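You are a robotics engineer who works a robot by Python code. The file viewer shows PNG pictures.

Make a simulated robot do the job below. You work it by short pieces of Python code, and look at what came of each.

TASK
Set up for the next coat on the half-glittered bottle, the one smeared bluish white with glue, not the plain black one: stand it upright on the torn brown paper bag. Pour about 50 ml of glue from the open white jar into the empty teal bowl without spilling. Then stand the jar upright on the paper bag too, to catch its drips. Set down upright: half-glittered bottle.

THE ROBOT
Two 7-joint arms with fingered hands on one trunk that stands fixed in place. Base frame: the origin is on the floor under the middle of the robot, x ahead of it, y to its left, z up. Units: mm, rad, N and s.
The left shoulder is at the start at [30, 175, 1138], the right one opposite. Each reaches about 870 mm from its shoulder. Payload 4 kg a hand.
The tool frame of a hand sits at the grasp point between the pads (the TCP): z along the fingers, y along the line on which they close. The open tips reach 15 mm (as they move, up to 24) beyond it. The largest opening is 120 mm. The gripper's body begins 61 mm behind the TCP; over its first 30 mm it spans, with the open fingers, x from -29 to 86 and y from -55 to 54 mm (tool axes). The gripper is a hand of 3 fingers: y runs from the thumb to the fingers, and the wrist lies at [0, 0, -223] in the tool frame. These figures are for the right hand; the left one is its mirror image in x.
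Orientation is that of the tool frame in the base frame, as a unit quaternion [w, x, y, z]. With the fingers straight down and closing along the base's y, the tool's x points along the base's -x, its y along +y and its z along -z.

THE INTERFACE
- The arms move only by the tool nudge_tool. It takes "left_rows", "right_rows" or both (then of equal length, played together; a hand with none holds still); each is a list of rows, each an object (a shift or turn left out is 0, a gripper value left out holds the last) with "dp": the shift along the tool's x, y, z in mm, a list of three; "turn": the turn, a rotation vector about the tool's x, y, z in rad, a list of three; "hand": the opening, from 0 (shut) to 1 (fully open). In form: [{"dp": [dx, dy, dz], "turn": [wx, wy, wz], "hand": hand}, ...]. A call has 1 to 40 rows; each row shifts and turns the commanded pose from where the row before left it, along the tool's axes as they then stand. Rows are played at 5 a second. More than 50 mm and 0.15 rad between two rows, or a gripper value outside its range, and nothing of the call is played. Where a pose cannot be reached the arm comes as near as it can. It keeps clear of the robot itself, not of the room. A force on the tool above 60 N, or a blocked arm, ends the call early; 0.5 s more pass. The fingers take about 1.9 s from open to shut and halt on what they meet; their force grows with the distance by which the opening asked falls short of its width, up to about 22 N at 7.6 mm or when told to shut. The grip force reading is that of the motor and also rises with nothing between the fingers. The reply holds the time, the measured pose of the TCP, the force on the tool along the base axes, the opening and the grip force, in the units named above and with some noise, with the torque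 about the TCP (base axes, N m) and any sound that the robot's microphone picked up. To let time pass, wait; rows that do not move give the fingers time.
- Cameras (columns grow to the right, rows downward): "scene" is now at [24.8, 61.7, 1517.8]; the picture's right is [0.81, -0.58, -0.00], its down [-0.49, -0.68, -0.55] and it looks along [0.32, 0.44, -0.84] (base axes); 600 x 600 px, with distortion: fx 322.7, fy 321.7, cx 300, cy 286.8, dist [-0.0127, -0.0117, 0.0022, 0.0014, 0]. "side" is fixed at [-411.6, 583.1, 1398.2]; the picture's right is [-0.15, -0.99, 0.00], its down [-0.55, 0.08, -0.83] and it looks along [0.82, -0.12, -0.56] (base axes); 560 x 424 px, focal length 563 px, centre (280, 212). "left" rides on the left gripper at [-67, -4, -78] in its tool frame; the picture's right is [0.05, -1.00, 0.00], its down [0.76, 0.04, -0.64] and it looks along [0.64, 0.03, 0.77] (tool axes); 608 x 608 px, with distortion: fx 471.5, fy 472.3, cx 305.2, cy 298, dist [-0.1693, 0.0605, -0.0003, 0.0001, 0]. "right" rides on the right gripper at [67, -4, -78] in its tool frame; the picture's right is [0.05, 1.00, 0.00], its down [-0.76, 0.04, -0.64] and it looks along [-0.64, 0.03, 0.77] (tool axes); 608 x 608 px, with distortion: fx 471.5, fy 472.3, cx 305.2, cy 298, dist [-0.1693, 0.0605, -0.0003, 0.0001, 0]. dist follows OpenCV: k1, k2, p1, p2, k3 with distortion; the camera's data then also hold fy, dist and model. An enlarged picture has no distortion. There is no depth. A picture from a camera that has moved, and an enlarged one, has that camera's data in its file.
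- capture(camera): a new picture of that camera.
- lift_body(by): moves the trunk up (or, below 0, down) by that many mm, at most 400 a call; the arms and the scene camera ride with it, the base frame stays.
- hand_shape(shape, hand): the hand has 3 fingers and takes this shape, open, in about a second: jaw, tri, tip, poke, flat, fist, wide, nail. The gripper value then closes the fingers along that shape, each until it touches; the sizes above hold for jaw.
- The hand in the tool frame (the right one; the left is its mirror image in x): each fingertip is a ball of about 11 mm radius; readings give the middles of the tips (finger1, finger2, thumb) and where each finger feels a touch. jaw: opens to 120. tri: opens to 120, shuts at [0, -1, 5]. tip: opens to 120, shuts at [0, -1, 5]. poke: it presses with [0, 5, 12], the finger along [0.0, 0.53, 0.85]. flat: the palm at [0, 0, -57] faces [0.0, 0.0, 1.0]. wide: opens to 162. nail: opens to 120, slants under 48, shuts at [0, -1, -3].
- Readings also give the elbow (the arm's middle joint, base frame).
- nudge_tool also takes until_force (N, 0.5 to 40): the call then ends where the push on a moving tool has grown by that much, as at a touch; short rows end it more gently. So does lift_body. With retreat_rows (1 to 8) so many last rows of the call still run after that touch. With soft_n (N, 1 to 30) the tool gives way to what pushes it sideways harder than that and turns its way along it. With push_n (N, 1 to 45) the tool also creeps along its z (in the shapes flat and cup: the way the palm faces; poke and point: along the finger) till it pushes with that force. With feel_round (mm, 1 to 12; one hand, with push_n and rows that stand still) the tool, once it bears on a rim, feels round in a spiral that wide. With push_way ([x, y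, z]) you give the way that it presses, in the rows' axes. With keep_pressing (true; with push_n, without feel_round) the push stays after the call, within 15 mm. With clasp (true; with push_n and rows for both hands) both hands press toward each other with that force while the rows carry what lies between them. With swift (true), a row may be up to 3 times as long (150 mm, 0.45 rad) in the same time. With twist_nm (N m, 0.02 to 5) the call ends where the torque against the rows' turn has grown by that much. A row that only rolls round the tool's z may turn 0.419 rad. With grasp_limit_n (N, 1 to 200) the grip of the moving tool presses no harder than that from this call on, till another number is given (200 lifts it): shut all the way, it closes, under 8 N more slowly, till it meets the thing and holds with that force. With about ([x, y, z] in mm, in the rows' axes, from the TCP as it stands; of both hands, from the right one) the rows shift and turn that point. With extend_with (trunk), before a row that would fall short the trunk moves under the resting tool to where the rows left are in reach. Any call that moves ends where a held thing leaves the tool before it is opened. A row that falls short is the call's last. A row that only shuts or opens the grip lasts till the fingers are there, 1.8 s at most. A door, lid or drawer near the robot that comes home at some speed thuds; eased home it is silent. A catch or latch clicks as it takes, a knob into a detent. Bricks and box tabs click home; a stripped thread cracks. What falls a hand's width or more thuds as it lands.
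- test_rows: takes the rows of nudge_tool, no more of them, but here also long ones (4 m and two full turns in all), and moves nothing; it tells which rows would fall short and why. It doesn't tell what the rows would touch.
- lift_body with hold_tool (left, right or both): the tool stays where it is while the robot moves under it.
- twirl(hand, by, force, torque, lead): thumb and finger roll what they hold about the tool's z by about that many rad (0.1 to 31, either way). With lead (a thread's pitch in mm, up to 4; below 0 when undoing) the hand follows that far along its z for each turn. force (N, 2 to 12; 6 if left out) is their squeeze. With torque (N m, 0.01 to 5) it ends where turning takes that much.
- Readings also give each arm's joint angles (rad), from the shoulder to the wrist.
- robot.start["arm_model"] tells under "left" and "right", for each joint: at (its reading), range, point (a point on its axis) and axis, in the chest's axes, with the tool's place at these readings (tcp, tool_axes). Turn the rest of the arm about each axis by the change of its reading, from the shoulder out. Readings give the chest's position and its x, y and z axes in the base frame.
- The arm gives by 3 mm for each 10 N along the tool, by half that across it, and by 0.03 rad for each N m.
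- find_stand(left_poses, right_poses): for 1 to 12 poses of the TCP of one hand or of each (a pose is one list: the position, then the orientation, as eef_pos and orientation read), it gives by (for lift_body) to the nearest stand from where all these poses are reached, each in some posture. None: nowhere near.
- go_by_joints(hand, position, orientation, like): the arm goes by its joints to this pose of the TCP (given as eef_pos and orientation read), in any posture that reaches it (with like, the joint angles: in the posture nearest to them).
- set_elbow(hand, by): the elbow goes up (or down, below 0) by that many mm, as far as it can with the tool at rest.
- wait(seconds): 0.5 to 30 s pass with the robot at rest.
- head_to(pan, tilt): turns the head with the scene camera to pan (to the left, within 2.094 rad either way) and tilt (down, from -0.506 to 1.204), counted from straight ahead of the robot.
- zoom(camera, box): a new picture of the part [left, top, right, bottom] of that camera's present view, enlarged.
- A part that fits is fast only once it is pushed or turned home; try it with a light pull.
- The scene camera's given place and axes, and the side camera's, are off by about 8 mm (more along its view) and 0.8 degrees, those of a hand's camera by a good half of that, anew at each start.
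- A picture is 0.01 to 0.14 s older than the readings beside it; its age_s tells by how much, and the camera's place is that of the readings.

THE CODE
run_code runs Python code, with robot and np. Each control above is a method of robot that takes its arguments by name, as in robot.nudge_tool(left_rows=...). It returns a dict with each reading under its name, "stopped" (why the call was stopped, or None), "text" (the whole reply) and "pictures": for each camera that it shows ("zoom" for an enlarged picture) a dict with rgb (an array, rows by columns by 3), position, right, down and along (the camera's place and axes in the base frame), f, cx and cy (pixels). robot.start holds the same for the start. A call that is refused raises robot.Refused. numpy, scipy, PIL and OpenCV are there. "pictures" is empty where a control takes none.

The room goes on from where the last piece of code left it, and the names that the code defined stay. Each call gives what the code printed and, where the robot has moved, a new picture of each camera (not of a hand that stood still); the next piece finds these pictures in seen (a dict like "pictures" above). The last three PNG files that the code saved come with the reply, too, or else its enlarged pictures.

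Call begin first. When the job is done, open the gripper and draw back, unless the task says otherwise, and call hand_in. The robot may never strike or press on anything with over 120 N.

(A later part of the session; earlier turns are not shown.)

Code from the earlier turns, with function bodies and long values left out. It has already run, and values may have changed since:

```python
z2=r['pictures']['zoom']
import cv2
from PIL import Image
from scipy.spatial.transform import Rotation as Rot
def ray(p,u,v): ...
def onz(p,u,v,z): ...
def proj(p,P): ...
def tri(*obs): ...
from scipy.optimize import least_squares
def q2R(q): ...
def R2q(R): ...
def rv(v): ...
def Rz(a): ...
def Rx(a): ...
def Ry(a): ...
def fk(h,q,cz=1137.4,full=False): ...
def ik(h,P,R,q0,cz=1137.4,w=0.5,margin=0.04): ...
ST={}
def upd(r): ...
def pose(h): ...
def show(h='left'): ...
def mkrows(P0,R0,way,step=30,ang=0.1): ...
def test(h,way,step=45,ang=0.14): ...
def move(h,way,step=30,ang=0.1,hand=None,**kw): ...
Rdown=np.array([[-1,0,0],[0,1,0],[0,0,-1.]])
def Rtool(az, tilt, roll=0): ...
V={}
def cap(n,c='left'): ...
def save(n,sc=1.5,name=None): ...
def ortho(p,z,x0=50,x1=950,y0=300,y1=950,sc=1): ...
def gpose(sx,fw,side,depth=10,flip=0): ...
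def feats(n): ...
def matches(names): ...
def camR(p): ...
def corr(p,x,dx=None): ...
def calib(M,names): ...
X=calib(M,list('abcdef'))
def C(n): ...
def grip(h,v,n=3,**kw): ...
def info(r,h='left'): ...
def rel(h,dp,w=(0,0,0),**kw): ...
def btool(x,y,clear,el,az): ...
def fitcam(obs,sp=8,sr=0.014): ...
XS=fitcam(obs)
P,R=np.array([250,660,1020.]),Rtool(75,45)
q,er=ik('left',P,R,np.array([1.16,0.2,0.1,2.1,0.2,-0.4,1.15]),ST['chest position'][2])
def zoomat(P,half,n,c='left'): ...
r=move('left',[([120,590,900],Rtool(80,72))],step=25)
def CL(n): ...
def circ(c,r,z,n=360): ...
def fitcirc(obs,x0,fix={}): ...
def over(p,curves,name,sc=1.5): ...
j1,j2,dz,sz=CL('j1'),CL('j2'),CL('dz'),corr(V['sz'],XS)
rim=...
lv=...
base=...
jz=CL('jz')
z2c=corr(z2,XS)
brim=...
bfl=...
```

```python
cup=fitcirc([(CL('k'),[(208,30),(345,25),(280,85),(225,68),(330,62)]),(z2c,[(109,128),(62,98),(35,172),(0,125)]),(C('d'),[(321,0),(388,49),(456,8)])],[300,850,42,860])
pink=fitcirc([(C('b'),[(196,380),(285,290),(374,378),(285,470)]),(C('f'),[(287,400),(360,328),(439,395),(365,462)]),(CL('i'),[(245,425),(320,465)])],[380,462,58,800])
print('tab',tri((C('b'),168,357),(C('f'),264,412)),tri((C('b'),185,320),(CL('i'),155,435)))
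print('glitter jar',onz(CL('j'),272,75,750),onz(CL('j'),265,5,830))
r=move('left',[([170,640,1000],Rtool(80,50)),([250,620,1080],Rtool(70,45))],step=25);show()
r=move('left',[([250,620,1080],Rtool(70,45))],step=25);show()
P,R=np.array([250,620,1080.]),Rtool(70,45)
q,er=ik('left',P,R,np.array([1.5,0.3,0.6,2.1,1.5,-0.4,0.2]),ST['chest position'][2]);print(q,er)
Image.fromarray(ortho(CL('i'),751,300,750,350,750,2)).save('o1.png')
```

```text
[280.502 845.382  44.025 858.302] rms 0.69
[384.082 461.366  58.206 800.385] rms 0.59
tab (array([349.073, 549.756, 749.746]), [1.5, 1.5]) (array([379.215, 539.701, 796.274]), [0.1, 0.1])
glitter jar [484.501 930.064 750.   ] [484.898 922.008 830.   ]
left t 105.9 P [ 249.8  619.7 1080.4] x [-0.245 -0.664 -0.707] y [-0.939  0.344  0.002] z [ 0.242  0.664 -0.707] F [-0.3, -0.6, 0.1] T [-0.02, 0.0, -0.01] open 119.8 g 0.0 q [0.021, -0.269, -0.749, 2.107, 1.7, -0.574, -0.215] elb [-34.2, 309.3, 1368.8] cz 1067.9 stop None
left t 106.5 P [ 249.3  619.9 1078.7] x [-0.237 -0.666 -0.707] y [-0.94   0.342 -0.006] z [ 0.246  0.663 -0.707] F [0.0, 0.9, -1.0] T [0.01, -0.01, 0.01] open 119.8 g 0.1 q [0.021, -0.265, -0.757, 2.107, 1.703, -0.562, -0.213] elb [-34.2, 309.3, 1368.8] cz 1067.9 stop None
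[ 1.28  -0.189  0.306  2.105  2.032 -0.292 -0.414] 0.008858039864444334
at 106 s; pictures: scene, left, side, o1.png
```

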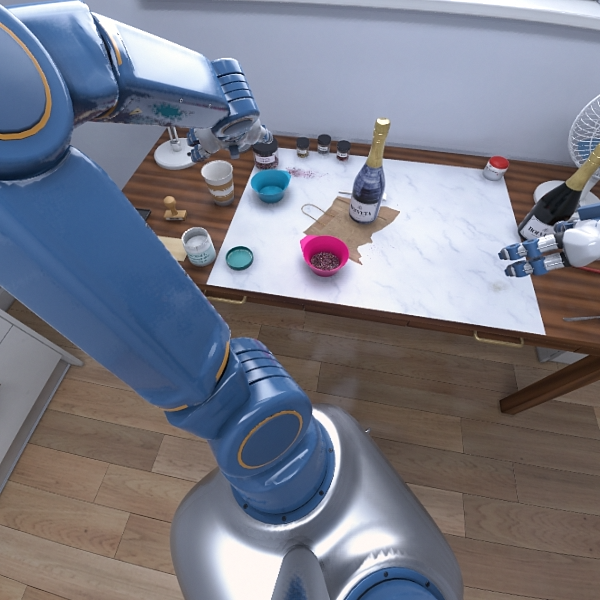

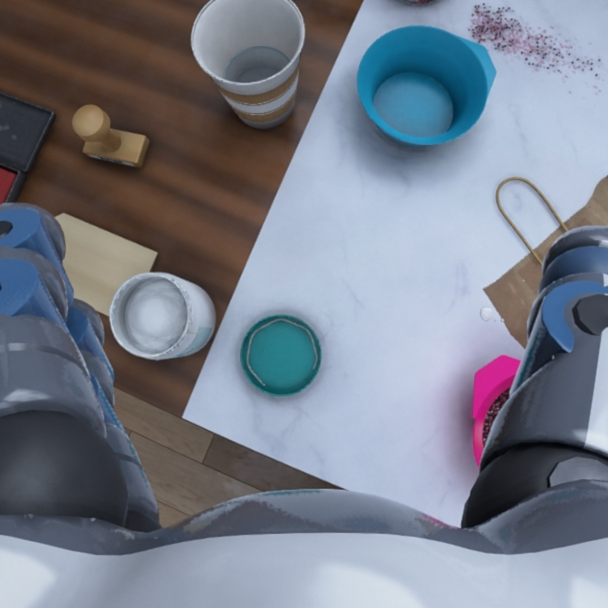

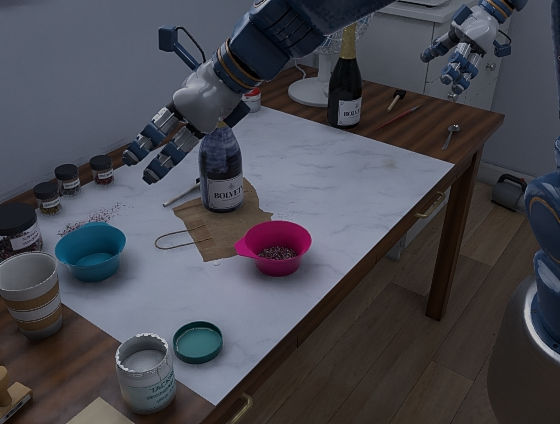

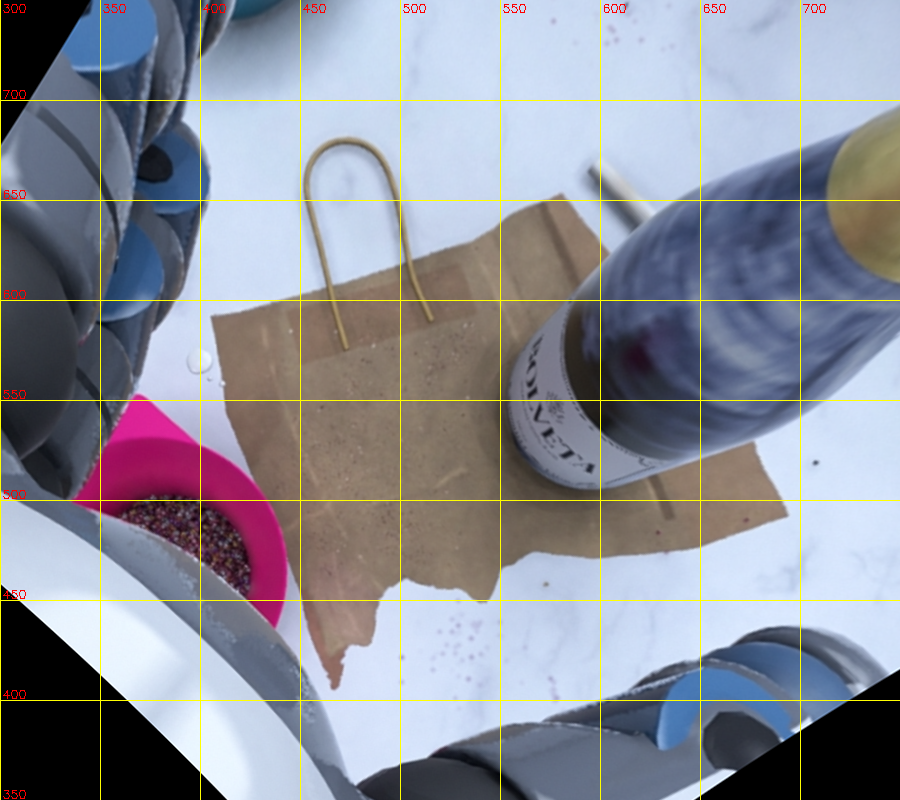

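```python
BW=np.array([414.5,782.]);JP=np.array([126.3,675.0,749.5])
JH=80.;JR=32.5;DG=-50
Pj=np.array([0,0,46.]);Rj=Rtool(0,50)   # tool in the jar frame
def jtool(O,RJ): return np.array(O)+RJ@Pj,RJ@Rj
def pourJ(th,paz=-5,off=8,lz=None):
    p=Rz(paz)@np.array([1,0,0.]);ax=np.cross([0,0,1.],p)
    RJ=rv(ax*np.radians(th))@Rz(paz-DG)
    if lz is None: lz=np.interp(th,[0,20,35,45,55,90],[897,893,879,868,862,856])
    L=np.r_[BW+off*p[:2],lz]
    return L-RJ@(Rz(DG)@np.array([JR,0,JH])),RJ
def pour(th,**k): return jtool(*pourJ(th,**k))
HS=[(x,y,z,r_) for x in(-15,15) for y,z,r_ in[(46,5,12),(56,-18,15),(58,-40,15),(40,-65,17)]]+[(0,-44,3,12),(0,-56,-20,15),(0,-58,-42,15),(0,-40,-65,18),(0,0,-85,32),(0,25,-85,30),(0,-25,-85,30),(36,0,-82,10),(36,0,-103,10),(0,0,-130,32),(0,0,-170,38),(0,0,-223,52),(-72,-4,-84,22)]
HS=np.array(HS,float)
JC=np.concatenate([circ((0,0),35,z,36) for z in (0,15,30,45,60)]+[circ((0,0),33,80,36)])
OBS={'teal':(414.5,782,59,801),'cup':(280.5,845,45,859),'pink':(384,461,59,801),'ptab':(362,525,25,801),'bottle':(597,549,44,1055),'rose':(485,928,38,835),'lid':(203,606,38,765)}
def clear(O,RJ):
    P,R=jtool(O,RJ);pts=np.r_[HS[:,:3]@R.T+P,JC@RJ.T+O];rad=np.r_[HS[:,3],np.zeros(len(JC))];out={}
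    for k,(x,y,r_,z) in OBS.items():
        dh=np.hypot(pts[:,0]-x,pts[:,1]-y)-r_;dz_=pts[:,2]-z
        dd=np.where((dh>0)&(dz_>0),np.hypot(dh,dz_),np.maximum(dh,dz_))-rad
        if dd.min()<45: out[k]=round(float(dd.min()))
    return out
for th in (0,15,30,45,55,65,75):
    P,R=pour(th);print(th,P,round(np.linalg.norm(P-223*R[:,2]-[30,175,1068])),clear(*pourJ(th)))
for az in (-10,0,10,20,30): print(az,clear(np.array([500,522,751.]),Rz(az)))
Rr=Rz(93)@Ry(-17)@Rdown
print(test('right',[([470,270,1060],Rr)]))
r=move('right',[([470,270,1060],Rr)]);show('right')
P0,R0=pour(0)
way=[(P0+[-40,-40,60],R0)]+[(pour(t)[0]+[0,0,15],pour(t)[1]) for t in (0,20,40,58)]
print(test('left',way))
```

```text
0 [390.093 784.135 863.   ] 547 {'teal': 16, 'cup': 6}
15 [382.43  784.806 869.57 ] 558 {'teal': 15, 'cup': 14}
30 [377.496 785.237 870.472] 575 {'teal': 12, 'cup': 16}
45 [375.626 785.401 866.939] 597 {'teal': 9, 'cup': 11}
55 [376.154 785.355 869.121] 615 {'teal': 13, 'cup': 11}
65 [378.09  785.186 875.372] 633 {'teal': 24, 'cup': 16}
75 [381.373 784.898 881.164] 652 {'teal': 34, 'cup': 21}
-10 {'pink': 13, 'ptab': 26, 'bottle': 21}
0 {'pink': 13, 'ptab': 24, 'bottle': 22}
10 {'pink': 11, 'ptab': 28, 'bottle': 22}
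20 {'pink': 11, 'ptab': 35, 'bottle': 22}
30 {'pink': 11, 'ptab': 32, 'bottle': 22}
every row is in reach
right fingertips at the last pose, as now bent (base frame): [[402.0, 254.0, 1050.0], [401.0, 283.0, 1059.0], [543.0, 275.0, 1056.0]]
right t 108.7 P [ 471.5  271.2 1058.1] x [ 0.053 -0.953 -0.297] y [-0.998 -0.056  0.   ] z [-0.017  0.296 -0.955] F [0.1, -0.9, -0.1] T [-0.02, 0.0, -0.02] open 119.7 g 0.0 q [-0.56, 1.152, 0.585, 0.782, -0.564, 1.368, -2.218] elb [287.5, -39.7, 1233.1] cz 1067.9 stop None
every row is in reach
left fingertips at the last pose, as now bent (base frame): [[363.0, 843.0, 931.0], [336.0, 831.0, 929.0], [400.0, 740.0, 838.0]]
at 109 s; pictures: scene, right, side
```

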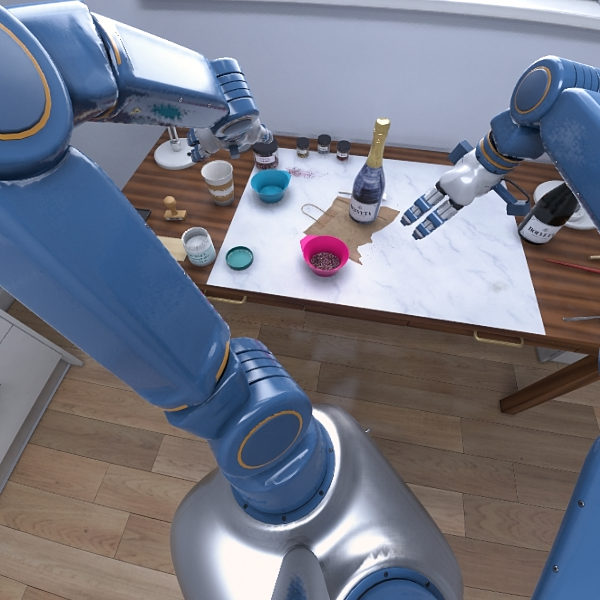

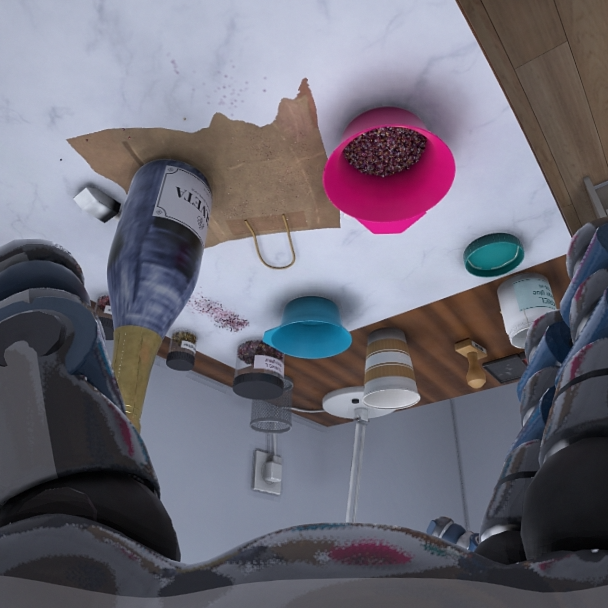

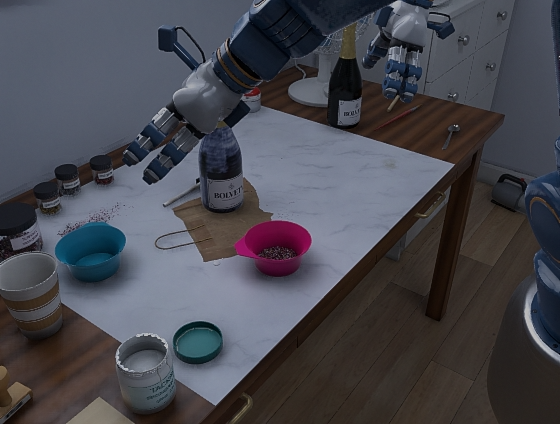

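```python
DG=-55
def pourJ(th,paz=8,off=10,lz=None,dxy=(0,-3)):
    p=Rz(paz)@np.array([1,0,0.]);ax=np.cross([0,0,1.],p)
    RJ=rv(ax*np.radians(th))@Rz(paz-DG)
    if lz is None: lz=np.interp(th,[0,20,35,45,55,90],[920,905,885,872,864,858])
    L=np.r_[BW+off*p[:2]+dxy,lz]
    return L-RJ@(Rz(DG)@np.array([JR,0,JH])),RJ
for th in (0,15,30,45,55,65,75):
    P,R=pour(th);print(th,P,round(np.linalg.norm(P-223*R[:,2]-[30,175,1068])),clear(*pourJ(th)))
up=np.array([0,0,25.])
P0,R0=pour(0)
r=move('left',[(P0+[-20,-40,70],R0),(P0+up+[10,0,0],R0)],step=25);show()
for t in (20,40,58):
    r=move('left',[(pour(t)[0]+up,pour(t)[1])],step=10,ang=0.06);show()
```

```text
0 [392.219 775.869 886.   ] 533 {'teal': 39, 'cup': 31}
15 [384.601 774.798 884.32 ] 553 {'teal': 30, 'cup': 29}
30 [379.696 774.109 878.472] 581 {'teal': 20, 'cup': 28}
45 [377.838 773.847 870.939] 613 {'teal': 13, 'cup': 23}
55 [378.363 773.921 871.121] 636 {'teal': 15, 'cup': 21}
65 [380.287 774.192 877.372] 659 {'teal': 25, 'cup': 22}
75 [383.551 774.65  883.164] 682 {'teal': 34, 'cup': 26, 'bottle': 35}
left t 111.6 P [402.2 776.1 912. ] x [-0.293 -0.571 -0.766] y [-0.891  0.454  0.003] z [ 0.346  0.684 -0.642] F [-0.4, -0.6, -0.7] T [0.06, 0.02, -0.03] open 119.0 g 0.0 q [0.717, 0.67, -0.389, 1.389, 0.895, -0.073, 0.785] elb [193.7, 410.8, 1240.3] cz 1067.9 stop None
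left t 113.1 P [382.1 776.2 909.7] x [-0.527 -0.605 -0.596] y [-0.843  0.459  0.279] z [ 0.105  0.65  -0.753] F [0.5, -0.6, 0.3] T [0.04, -0.01, -0.02] open 119.0 g 0.1 q [0.332, 0.986, -1.213, 1.243, 0.859, 0.407, 1.119] elb [287.0, 352.6, 1187.6] cz 1067.9 stop None
left t 114.8 P [378.1 772.4 897.2] x [-0.695 -0.63  -0.347] y [-0.699  0.478  0.531] z [-0.169  0.612 -0.773] F [-0.1, 0.0, -0.2] T [0.03, 0.0, 0.01] open 119.0 g 0.0 q [0.37, 1.206, -1.443, 0.956, 0.646, 0.78, 1.344] elb [307.0, 352.5, 1126.1] cz 1067.9 stop None
left t 116.4 P [378.7 774.4 900. ] x [-0.762 -0.642 -0.092] y [-0.513  0.511  0.69 ] z [-0.396  0.572 -0.718] F [0.4, -0.1, 0.2] T [-0.01, 0.0, -0.01] open 119.0 g 0.0 q [0.618, 1.316, -1.52, 0.363, 0.497, 1.241, 1.461] elb [272.2, 402.8, 1070.3] cz 1067.9 stop None
at 116 s; pictures: scene, left, side
```

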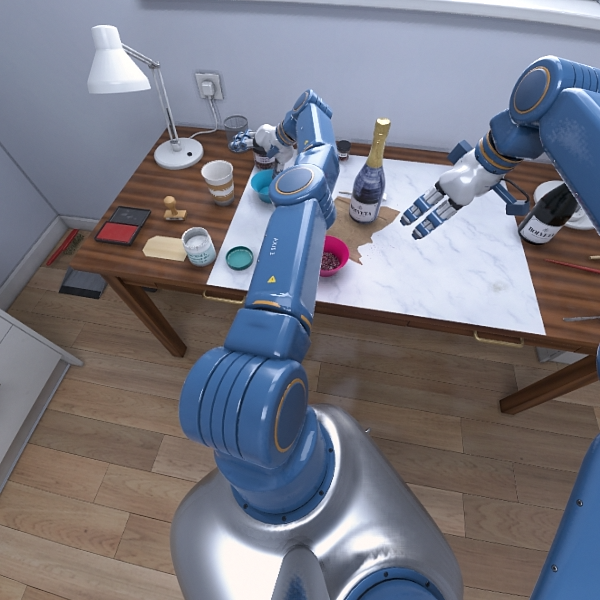

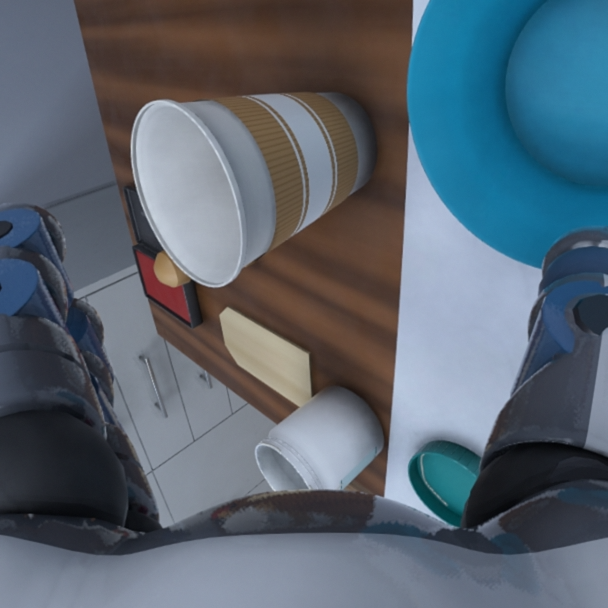

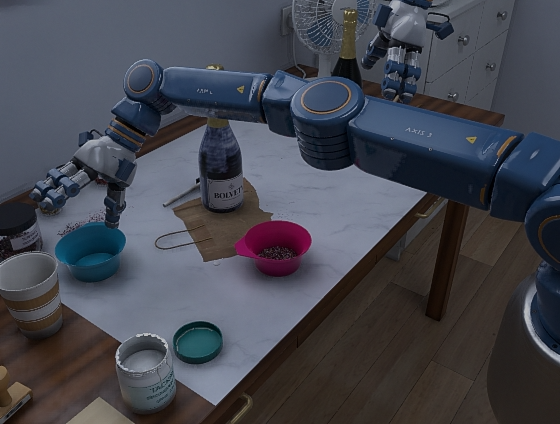

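```python
def pourJ(th,paz=-6,off=10,lz=None,dxy=(3,-8)):
    p=Rz(paz)@np.array([1,0,0.]);ax=np.cross([0,0,1.],p)
    RJ=rv(ax*np.radians(th))@Rz(paz-DG)
    if lz is None: lz=np.interp(th,[0,20,35,45,55,90],[920,905,885,873,866,858])
    L=np.r_[BW+off*p[:2]+dxy,lz]
    return L-RJ@(Rz(DG)@np.array([JR,0,JH])),RJ
for th in (0,15,30,45,55,65,75):
    P,R=pour(th);print(th,P,round(np.linalg.norm(P-223*R[:,2]-[30,175,1068])),clear(*pourJ(th)))
r=move('left',[(pour(t)[0]+[0,0,35],pour(t)[1]) for t in (40,20,0)],step=12,ang=0.07);show()
RJ0=Rz(82)
Pg,Rg=jtool(JP,RJ0)
way=[([280,700,950],Rtool(65,50)),([160,660,930],Rg),(Pg-Rg[:,2]*60+[0,0,45],Rg)]
print(test('left',way+[(Pg-Rg[:,2]*55,Rg),(Pg,Rg)]))
r=move('left',way,step=20);show();cap('l')
```

```text
0 [395.123 776.352 886.   ] 537 {'teal': 39, 'cup': 26}
15 [387.473 777.156 884.32 ] 549 {'teal': 30, 'cup': 28}
30 [382.547 777.674 878.472] 567 {'teal': 20, 'cup': 26}
45 [380.68  777.87  871.939] 590 {'teal': 14, 'cup': 20}
55 [381.208 777.814 873.121] 607 {'teal': 17, 'cup': 20}
65 [383.14  777.611 878.8  ] 624 {'teal': 27, 'cup': 24}
75 [386.418 777.267 884.021] 642 {'teal': 34, 'cup': 29, 'bottle': 41}
left t 120.0 P [394.  776.3 920.6] x [-0.427 -0.483 -0.764] y [-0.755  0.656  0.008] z [ 0.497  0.58  -0.645] F [0.7, -0.1, -0.6] T [0.04, 0.03, -0.01] open 119.0 g 0.1 q [1.175, 0.607, 0.188, 1.4, 1.175, -0.024, 0.031] elb [123.4, 447.3, 1237.7] cz 1068.2 stop None
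every row is in reach
left fingertips at the last pose, as now bent (base frame): [[59.0, 699.0, 802.0], [57.0, 680.0, 779.0], [199.0, 668.0, 792.0]]
left t 124.3 P [120.7 628.3 878.5] x [-0.091 -0.635 -0.767] y [-0.989  0.149 -0.007] z [ 0.119  0.758 -0.641] F [0.2, 0.4, -0.5] T [0.02, 0.03, -0.01] open 119.0 g 0.1 q [1.97, 0.33, 0.688, 2.414, 0.274, -0.801, 1.18] elb [-0.5, 405.3, 1311.6] cz 1069.7 stop None
at 124 s; pictures: scene, left, side
```

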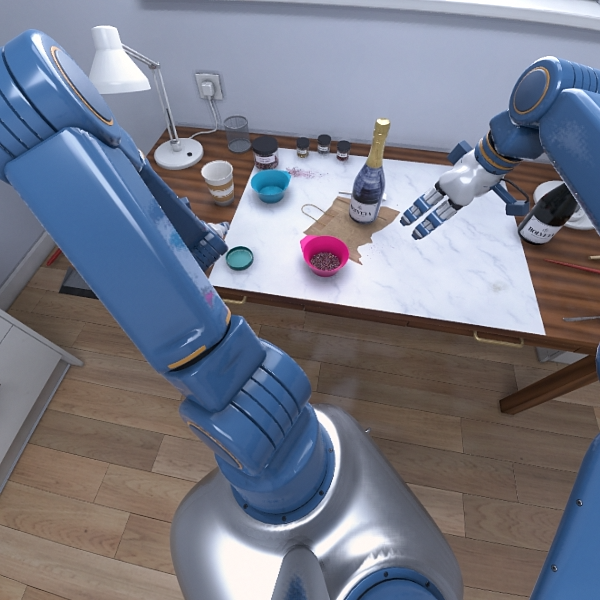

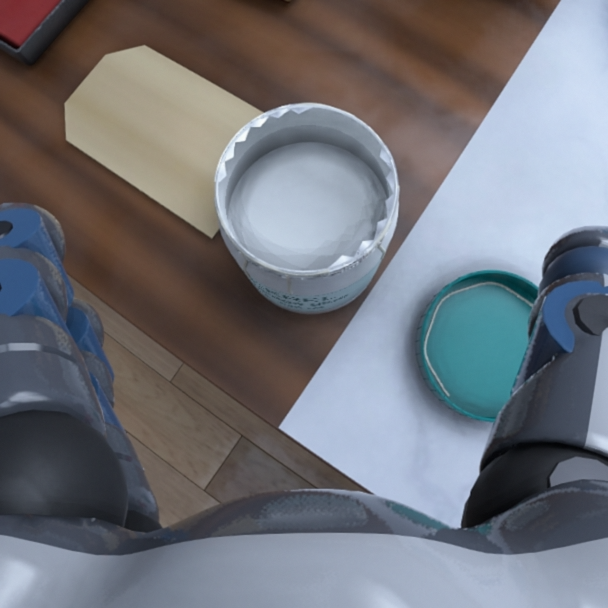

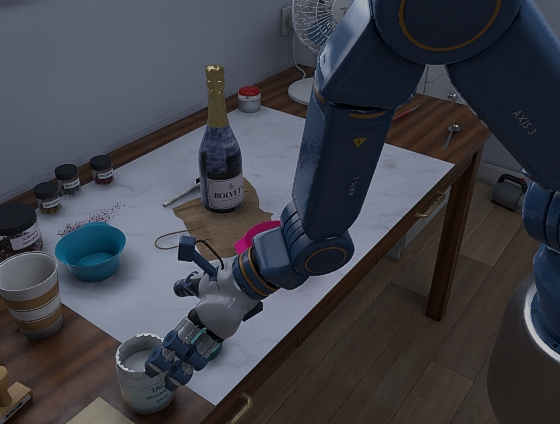

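```python
def avgpose(h='left',n=4):
    Ps=[];Rs=[]
    for i in range(n):
        r=upd(robot.wait(seconds=0.5));Ps.append(r[h+'_eef_pos']);Rs.append(q2R(r[h+'_orientation']))
    ST[h+'_eef_pos']=np.mean(Ps,0);ST[h+'_orientation']=R2q(Rot.from_matrix(np.array(Rs)).mean().as_matrix());return pose(h)
pts=[(215,185),(305,103),(399,190),(306,276),(242,128),(372,128)]
rim2=fitcirc([(CL('l'),pts)],[126,675,32.5,830],{2:32.6})
rim3=fitcirc([(CL('l'),pts),(j1,[(83,330),(265,151),(449,335),(268,516),(137,205),(397,205),(397,463),(136,463)]),(j2,[(82,262),(260,115),(432,255),(255,417),(130,166),(385,165)])],[126,675,32.5,830])
for i in range(3):
    r=upd(robot.wait(seconds=10));print(r['left_mean force'],r['left_wrist_torque'])
JP[:2]=rim3[:2]
Pg,Rg=jtool(JP,RJ0)
avgpose()
r=move('left',[(Pg-Rg[:,2]*55,Rg)],step=10,hand=0.88);avgpose()
r=move('left',[(Pg,Rg)],step=5,until_force=2.5);avgpose();show();print(Pg)
```

```text
[126.306 674.096  32.6   830.339] rms 0.15
[126.645 675.56   32.83  829.319] rms 0.86
[0.05, 0.04, -0.04] [0.03, 0.0, 0.03]
[-0.02, -0.06, 0.08] [0.02, -0.03, 0.0]
[-0.03, 0.07, 0.01] [-0.01, -0.03, -0.01]
left t 164.4 P [125.9   677.925 795.175] x [-0.093 -0.638 -0.765] y [-0.99   0.14   0.004] z [ 0.104  0.758 -0.644] F [0.2, -0.4, 0.8] T [0.0, -0.02, 0.01] open 105.2 g 0.0 q [1.848, 0.654, 0.571, 2.164, 0.246, -0.873, 1.063] elb [-11.2, 470.2, 1224.0] cz 1069.7 stop None
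[126.645 675.56  795.5  ]
at 164 s; pictures: scene, left, side
```

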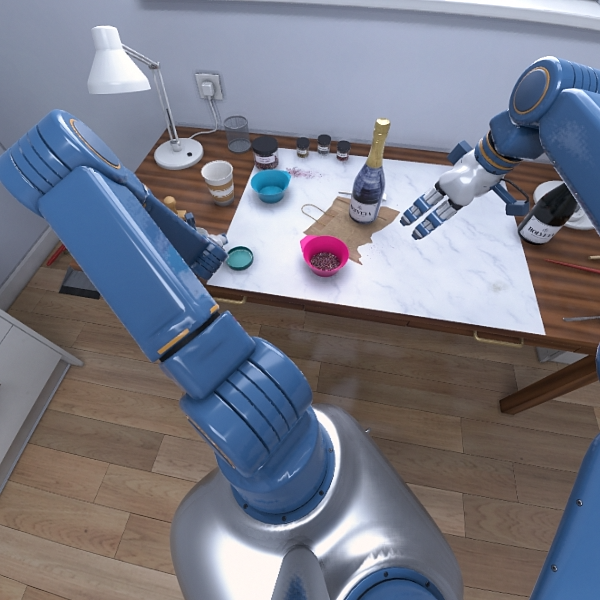

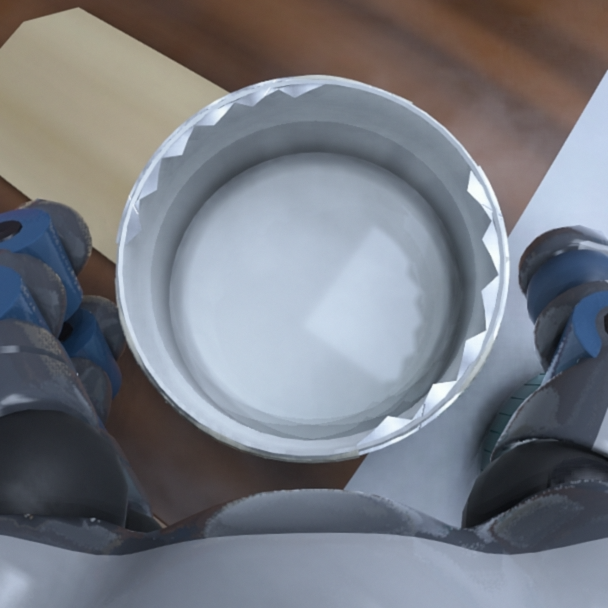

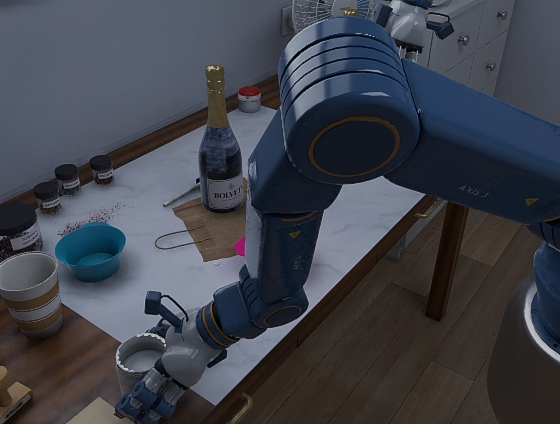

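```python
cap('m0')
r=rel('left',[-0.3,-4,0],step=2)
r=grip('left',0.66,1)
r=grip('left',0.0,4,grasp_limit_n=16);info(r);avgpose();show();cap('m1')
Pgr,Rgr=pose('left')
r=rel('left',[0,0,14],step=2);show()
r=upd(robot.wait(seconds=3));info(r);cap('m2');save('m1',1)
```

```text
{'mean force': [0.22, -0.05, -0.05], 'wrist_torque': [0.05, 0.04, 0.0], 'touch': [[-14.1, 34.4, 3.0], [13.8, 35.2, 5.8], [0.0, -34.4, 3.2]], 'fingertips': [[-14.3, 43.0, 5.4], [14.8, 43.4, 5.0], [0.2, -44.4, 3.2]], 'opening': 64.1, 'gripper_force': 16.0} []
left t 170.7 P [125.5 673.8 793.9] x [-0.094 -0.637 -0.765] y [-0.99   0.139  0.006] z [ 0.103  0.759 -0.643] F [0.2, -0.2, -0.3] T [0.03, 0.01, -0.02] open 64.1 g 16.4 q [1.847, 0.654, 0.569, 2.176, 0.246, -0.883, 1.066] elb [-11.2, 470.2, 1224.0] cz 1069.7 stop None
left t 172.4 P [125.5 672.8 808.5] x [-0.091 -0.637 -0.766] y [-0.991  0.136  0.004] z [ 0.102  0.759 -0.643] F [-0.3, -0.3, -2.3] T [-0.02, -0.02, -0.01] open 64.1 g 16.5 q [1.854, 0.609, 0.578, 2.192, 0.262, -0.859, 1.072] elb [-12.7, 462.4, 1235.6] cz 1069.7 stop None
{'mean force': [-0.04, 0.04, -2.05], 'wrist_torque': [-0.01, 0.0, -0.01], 'touch': [[-13.6, 34.6, 3.1], [14.9, 34.6, 6.1], [-0.1, -34.9, 2.7]], 'fingertips': [[-14.3, 43.0, 5.4], [16.3, 42.9, 5.0], [0.2, -44.4, 3.2]], 'opening': 64.1, 'gripper_force': 15.4} []
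at 175 s; pictures: scene, left, side, m1.png
```

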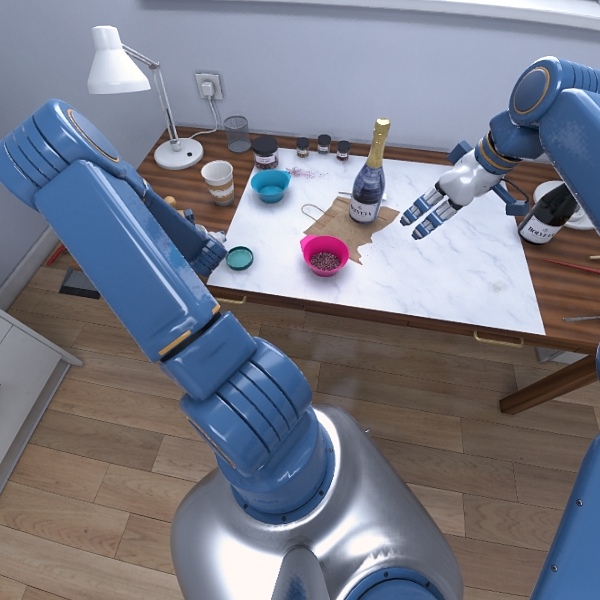

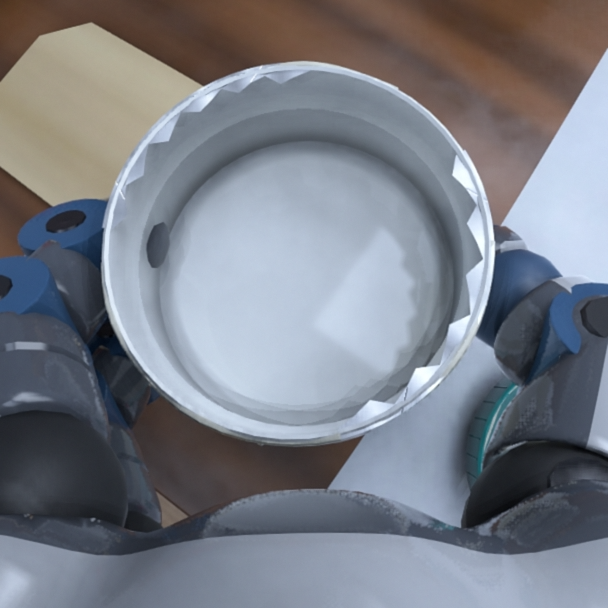

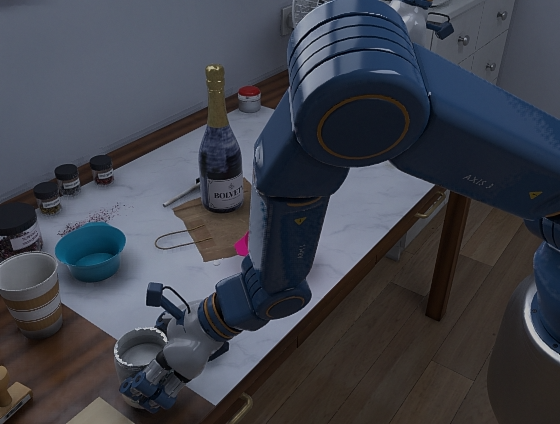

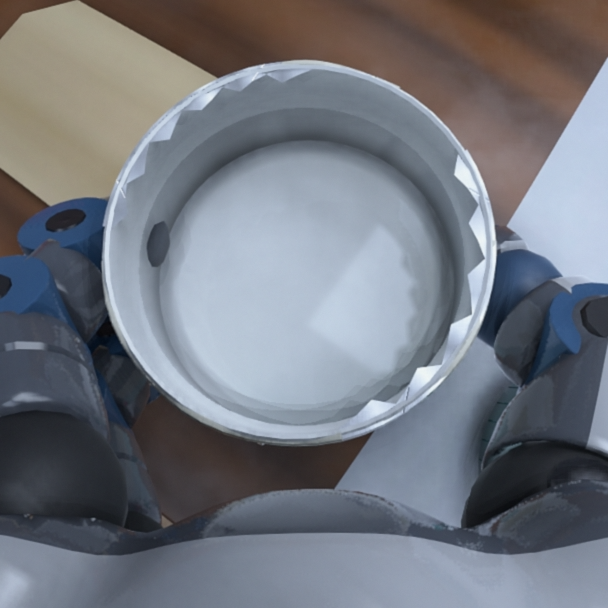

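```python
def weigh(n=2,h='left'):
    w=[upd(robot.wait(seconds=30))[h+'_mean force'] for i in range(n)];print(w);return -np.mean([x[2] for x in w])
W0=weigh(3);print('W0',W0)
avgpose(n=6);P,R=pose('left')
r=robot.zoom(camera='left',box=[90,50,510,470]);V['n0']=r['pictures']['zoom']
# camera pose in the tool frame (nominal mount + calibration)
CT={'position':np.array([-67,-4,-78.])}
ps=[];Rs=[]
for k in ['m2']:
    pass
r=robot.capture(camera='left');p=r['pictures']['left'];Pt=np.array(r['left_eef_pos']);Rt=q2R(r['left_orientation'])
print(Rt.T@(p['position']-Pt),Rt.T@camR(p))
r=robot.capture(camera='left');p=r['pictures']['left'];Pt=np.array(r['left_eef_pos']);Rt=q2R(r['left_orientation'])
print(Rt.T@(p['position']-Pt),Rt.T@camR(p))
print(P,Pgr)
```

```text
[[-0.02, 0.01, -2.12], [0.04, 0.0, -2.13], [-0.04, 0.04, -2.14]]
W0 2.1300000000000003
Traceback (most recent call last):
  File "code37", line 12, in <module>
    r=robot.capture(camera='left');p=r['pictures']['left'];Pt=np.array(r['left_eef_pos']);Rt=q2R(r['left_orientation'])
                                                                       ~^^^^^^^^^^^^^^^^
KeyError: 'left_eef_pos'
at 268 s; pictures: scene, side, 167_zoom.png
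```

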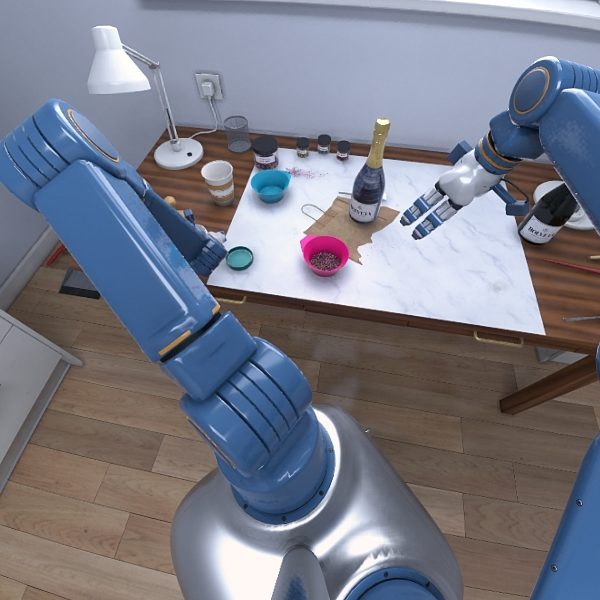

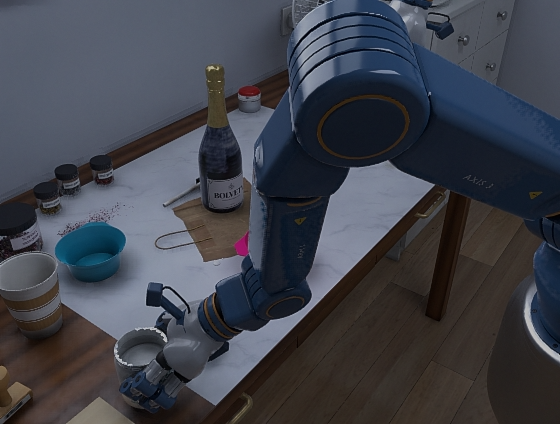

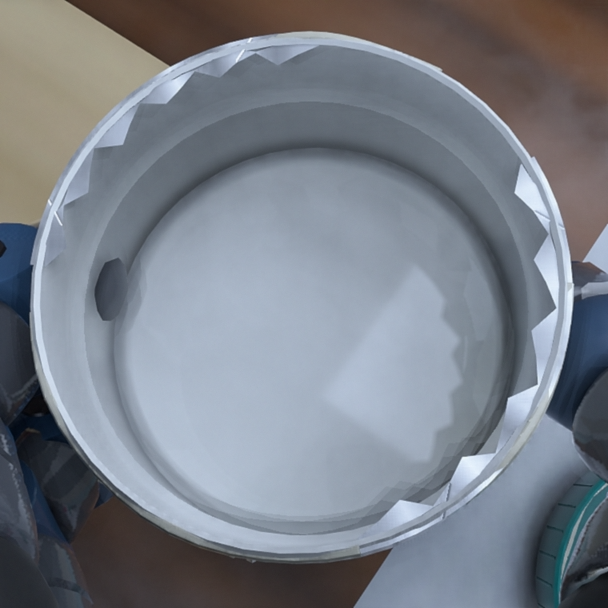

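```python
n0=CL('n0');lift=pose('left')[0][2]-Pgr[2];print('lift',lift)
rimo=fitcirc([(n0,[(31,320),(305,31),(573,300),(300,558),(110,114),(495,112),(495,487),(112,490)])],[126,675,32.5,844],{3:830+lift})
rimi=fitcirc([(n0,[(42,320),(330,45),(563,300),(250,548),(470,103),(100,468)])],[126,675,32.5,844],{3:830+lift})
LQ0=[(113,350),(310,147),(515,335),(310,535),(168,208),(452,205),(172,478)]
for rad in (33,34,35):
    lv=fitcirc([(n0,LQ0)],[126,675,34,810],{2:rad})
lv=fitcirc([(n0,LQ0)],[126,675,34,810],{0:rimo[0],1:rimo[1]})
over(n0,[circ(rimo,rimo[2],rimo[3],90),circ(rimi,rimi[2],rimi[3],90),circ(lv,lv[2],lv[3],90)],'o1')
def volat(th,rb=34.2,rn=31.3,z0=2.0):
    xs=np.arange(-36,36,0.25);zs=np.arange(z0,80,0.25)+0.125;Xg,Zg=np.meshgrid(xs,zs);rr=np.interp(Zg,[0,60,68,80],[rb,rb,rn,rn])
    w=2*np.sqrt(np.clip(rr**2-Xg**2,0,None));t=np.radians(th)
    return (w*((Zg-80)*np.cos(t)-(Xg-rn)*np.sin(t)<0)).sum()*0.0625/1000
for th in range(35,72,3): print(th,round(volat(th),1))
print(np.pi*34.2**2*46/1000)
```

```text
lift 14.600000000000023
[124.863 675.817  31.55  844.6  ] rms 0.28
[124.766 675.469  30.324 844.6  ] rms 0.16
[124.829 676.494  33.    812.535] rms 0.34
[124.781 677.181  34.    809.426] rms 0.35
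[124.733 677.869  35.    806.317] rms 0.36
[124.863 675.817  31.992 815.652] rms 0.33
35 203.3
38 194.1
41 184.1
44 173.1
47 160.9
50 147.3
53 132.5
56 117.8
59 103.5
62 90.0
65 77.2
68 65.2
71 54.0
169.02849184185925
at 268 s; pictures: o1.png
```

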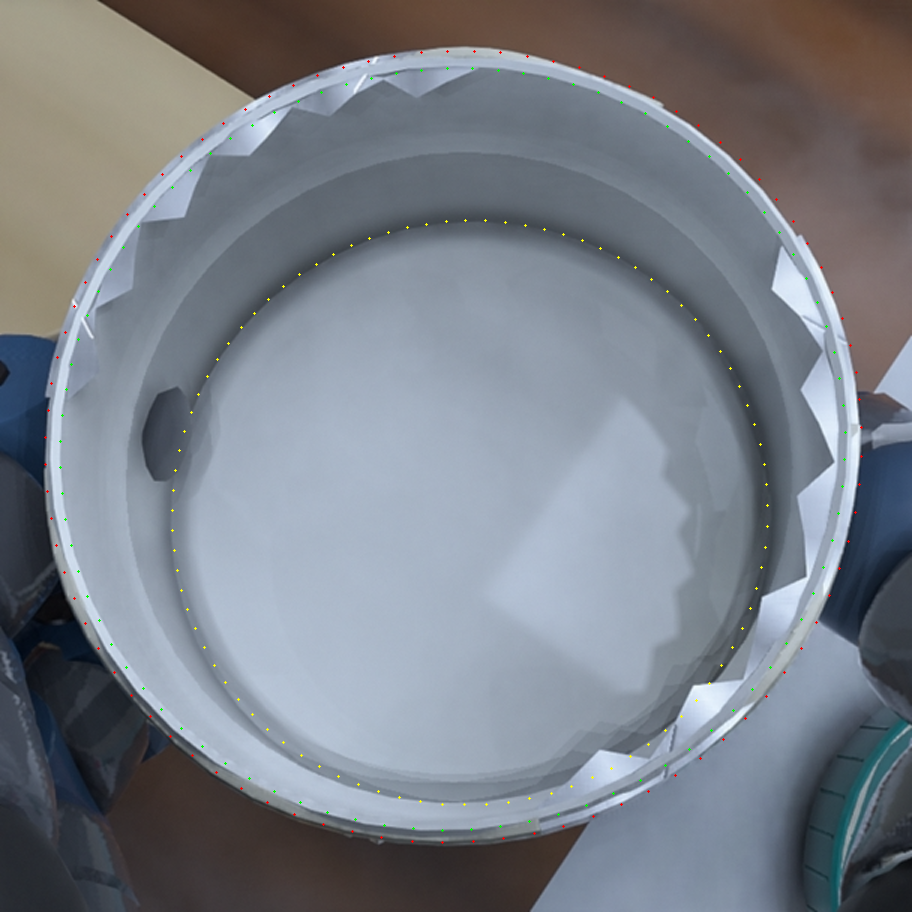

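```python
P,R=pose('left')
O=np.array([125.0,675.5,749.5+14.6]);Pj=RJ0.T@(P-O);Rj=RJ0.T@R;print(Pj);JR=31.5
def jpose():
    P,R=pose('left');RJ=R@Rj.T;return P-RJ@Pj,RJ
def jstate():
    O,RJ=jpose();a=RJ[:,2];th=np.degrees(np.arccos(a[2]));paz=np.degrees(np.arctan2(a[1],a[0]))
    rimc=O+JH*a;dn=np.array([0,0,-1.])+a*a[2];dn/=np.linalg.norm(dn)
    print('tilt %.1f az %.0f'%(th,paz),'lip',rimc+dn*JR,'corner',O+dn*35,clear(O,RJ));return th
O0,RJp=pourJ(0)
jw=[(np.r_[O[:2],835],RJ0),(np.array([260,700,845]),Rz(66)),(np.array([370,735,845]),RJp),(O0,RJp)]
for (o1,r1),(o2,r2) in zip(jw,jw[1:]):
    for t in (0.33,0.66,1): print(clear(o1+(o2-o1)*t,r2),end=' ')
way=[jtool(*x) for x in jw];print(test('left',way))
r=move('left',way,step=10,ang=0.04);avgpose();show();jstate()
r=move('left',[pour(20),pour(35)],step=5,ang=0.035);avgpose();show();jstate()
r=upd(robot.wait(seconds=5));info(r)
def rzoom(n='rz'):
    V[n]=robot.zoom(camera='right',box=[240,280,380,420])['pictures']['zoom'];Image.fromarray(V[n]['rgb'][::-1,::-1]).save(n+'.png')
rzoom()
```

```text
[-2.576 -1.069 44.4  ]
{} {} {} {} {'teal': 45, 'cup': 45} {'teal': 44} {'teal': 42, 'cup': 38} {'teal': 41, 'cup': 31} {'teal': 39, 'cup': 26} every row is in reach
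left fingertips at the last pose, as now bent (base frame): [[372.0, 812.0, 893.0], [359.0, 798.0, 870.0], [430.0, 747.0, 883.0]]
left t 278.7 P [394.375 774.2   884.9  ] x [-0.427 -0.477 -0.768] y [-0.754  0.657  0.011] z [ 0.5    0.584 -0.64 ] F [0.3, -0.3, -1.9] T [-0.04, 0.02, -0.02] open 64.0 g 15.8 q [1.251, 0.682, 0.3, 1.408, 0.565, -0.105, 0.569] elb [115.3, 461.6, 1216.0] cz 1069.4 stop None
tilt 0.4 az -89 lip [395.931 745.086 920.281] corner [395.993 742.192 840.257] {'teal': 39, 'cup': 26}
left t 284.8 P [381.    775.275 874.375] x [-0.794 -0.448 -0.411] y [-0.606  0.64   0.473] z [ 0.051  0.624 -0.779] F [0.1, 0.8, -1.6] T [0.02, 0.0, -0.02] open 64.0 g 15.5 q [0.403, 1.007, -1.091, 1.176, 0.581, 0.407, 1.011] elb [285.1, 365.3, 1174.3] cz 1069.4 stop None
tilt 35.0 az -6 lip [427.757 773.394 885.135] corner [384.965 777.619 817.583] {'teal': 17, 'cup': 24}
{'mean force': [0.0, -0.03, -2.25], 'wrist_torque': [-0.04, -0.02, 0.0], 'touch': [[-14.0, 34.6, 2.9], [14.8, 35.1, 6.1], [-0.2, -34.6, 2.9]], 'fingertips': [[-14.3, 43.0, 5.4], [16.3, 42.9, 5.0], [0.2, -44.4, 3.2]], 'opening': 64.0, 'gripper_force': 15.7} []
at 290 s; pictures: scene, left, side, rz.png
```

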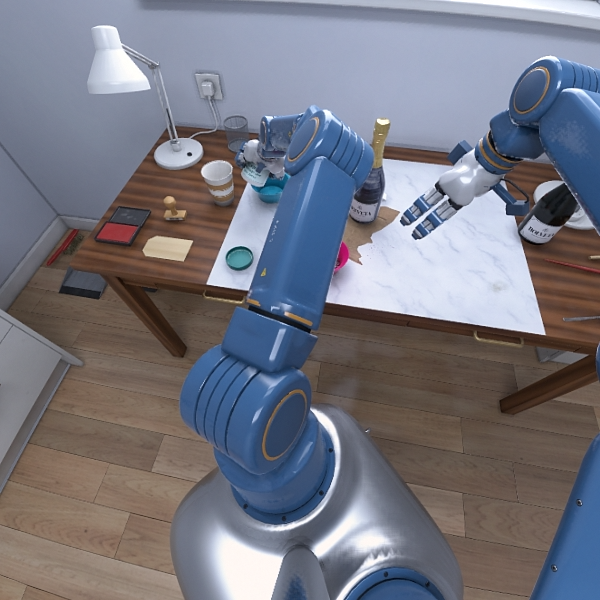

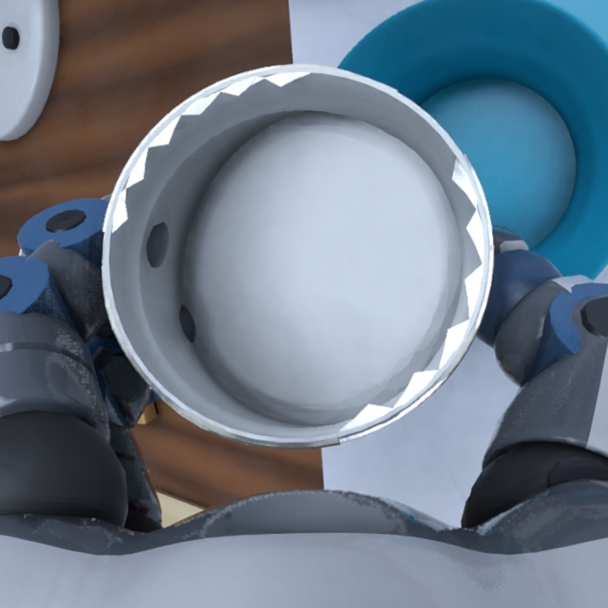

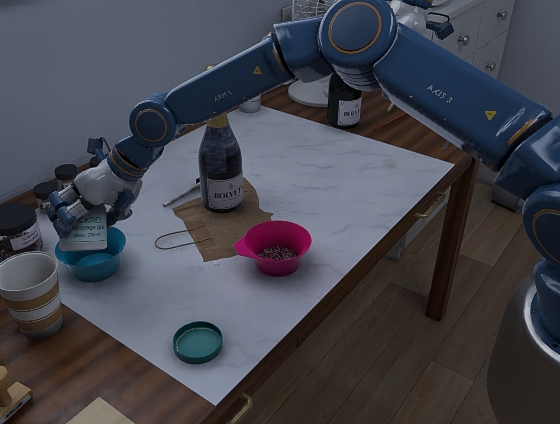

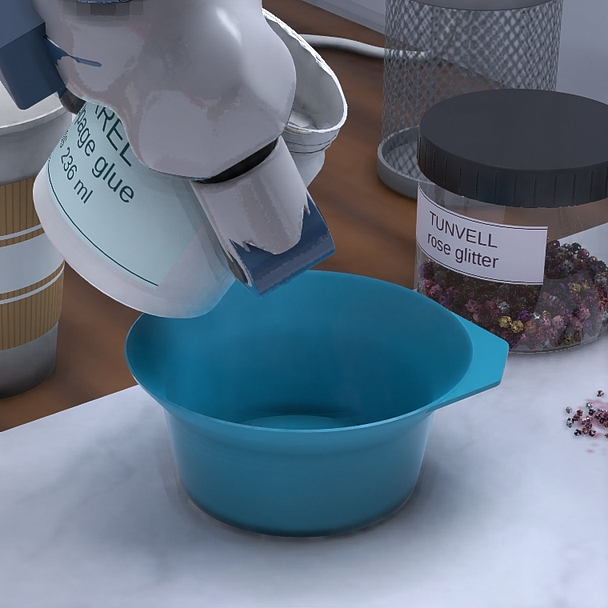

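```python
CMD=[pour(35)]
def tilt(th,ang=0.02,hold=0):
    P0,R0=CMD[0];way=[pour(t) for t in np.linspace(TH[0],th,4)[1:]]
    rows=mkrows(P0,R0,way,5,ang)+[{}]*hold
    r=upd(robot.nudge_tool(left_rows=rows));CMD[0]=pour(th);TH[0]=th
    if r['stopped']: print('STOPPED',r['stopped'])
    return r
TH=[35]
r=tilt(46);jstate()
r=upd(robot.wait(seconds=2));info(r)
rzoom()
```

```text
tilt 46.0 az -6 lip [429.051 774.064 870.858] corner [374.243 779.516 812.733] {'teal': 12, 'cup': 21}
{'mean force': [0.1, 0.01, -2.21], 'wrist_torque': [0.01, -0.01, 0.03], 'touch': [[-14.1, 34.7, 3.6], [15.3, 34.9, 5.6], [-0.1, -34.8, 3.0]], 'fingertips': [[-14.3, 43.0, 5.4], [16.3, 42.9, 5.0], [0.2, -44.4, 3.2]], 'opening': 64.0, 'gripper_force': 15.1} []
at 294 s; pictures: scene, left, side, rz.png
```

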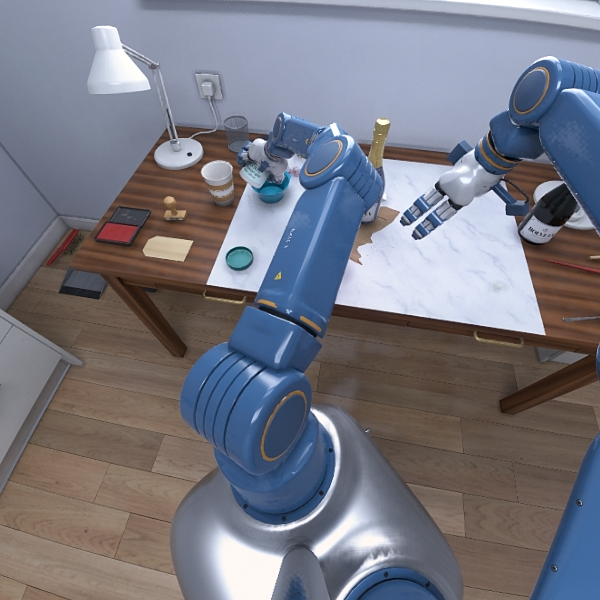

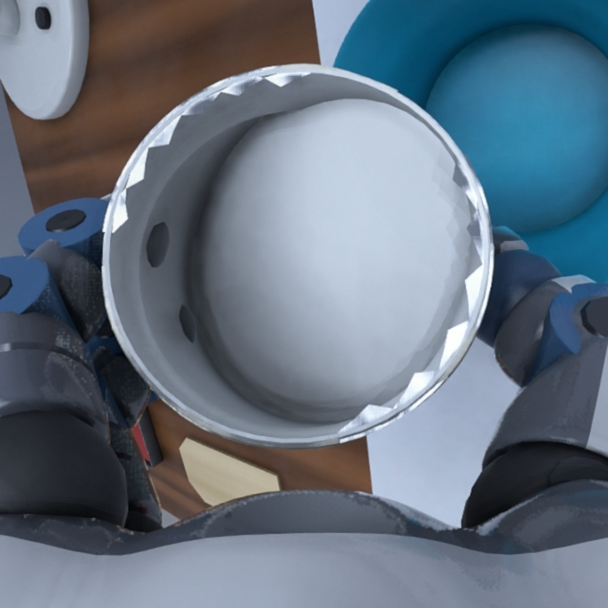

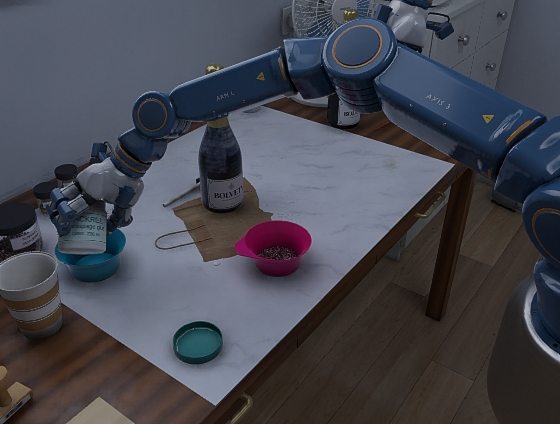

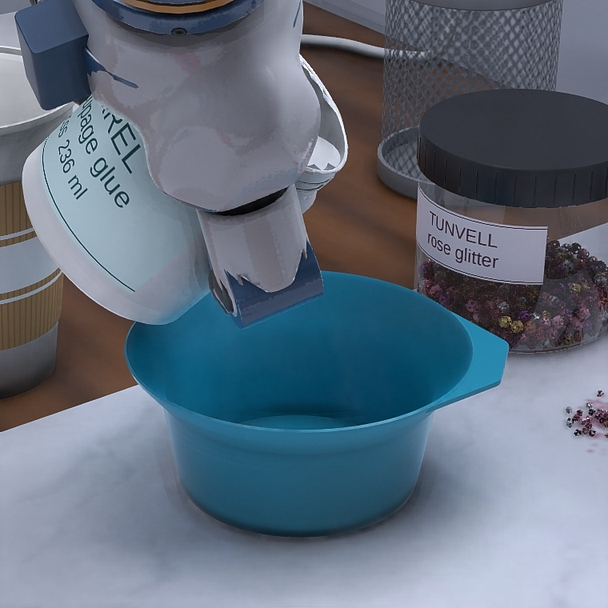

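```python
r=tilt(53,ang=0.025);jstate()
r=upd(robot.wait(seconds=1));print(r['time'],r['left_mean force']);rzoom('rz1')
r=upd(robot.wait(seconds=2));print(r['time'],r['left_mean force']);rzoom('rz2')
```

```text
tilt 52.7 az -6 lip [428.314 773.457 867.287] corner [367.046 779.45  816.076] {'teal': 15, 'cup': 20}
297.2 [-0.09, 0.12, -2.13]
299.6 [-0.03, -0.1, -1.97]
at 300 s; pictures: scene, left, side, rz1.png, rz2.png
```

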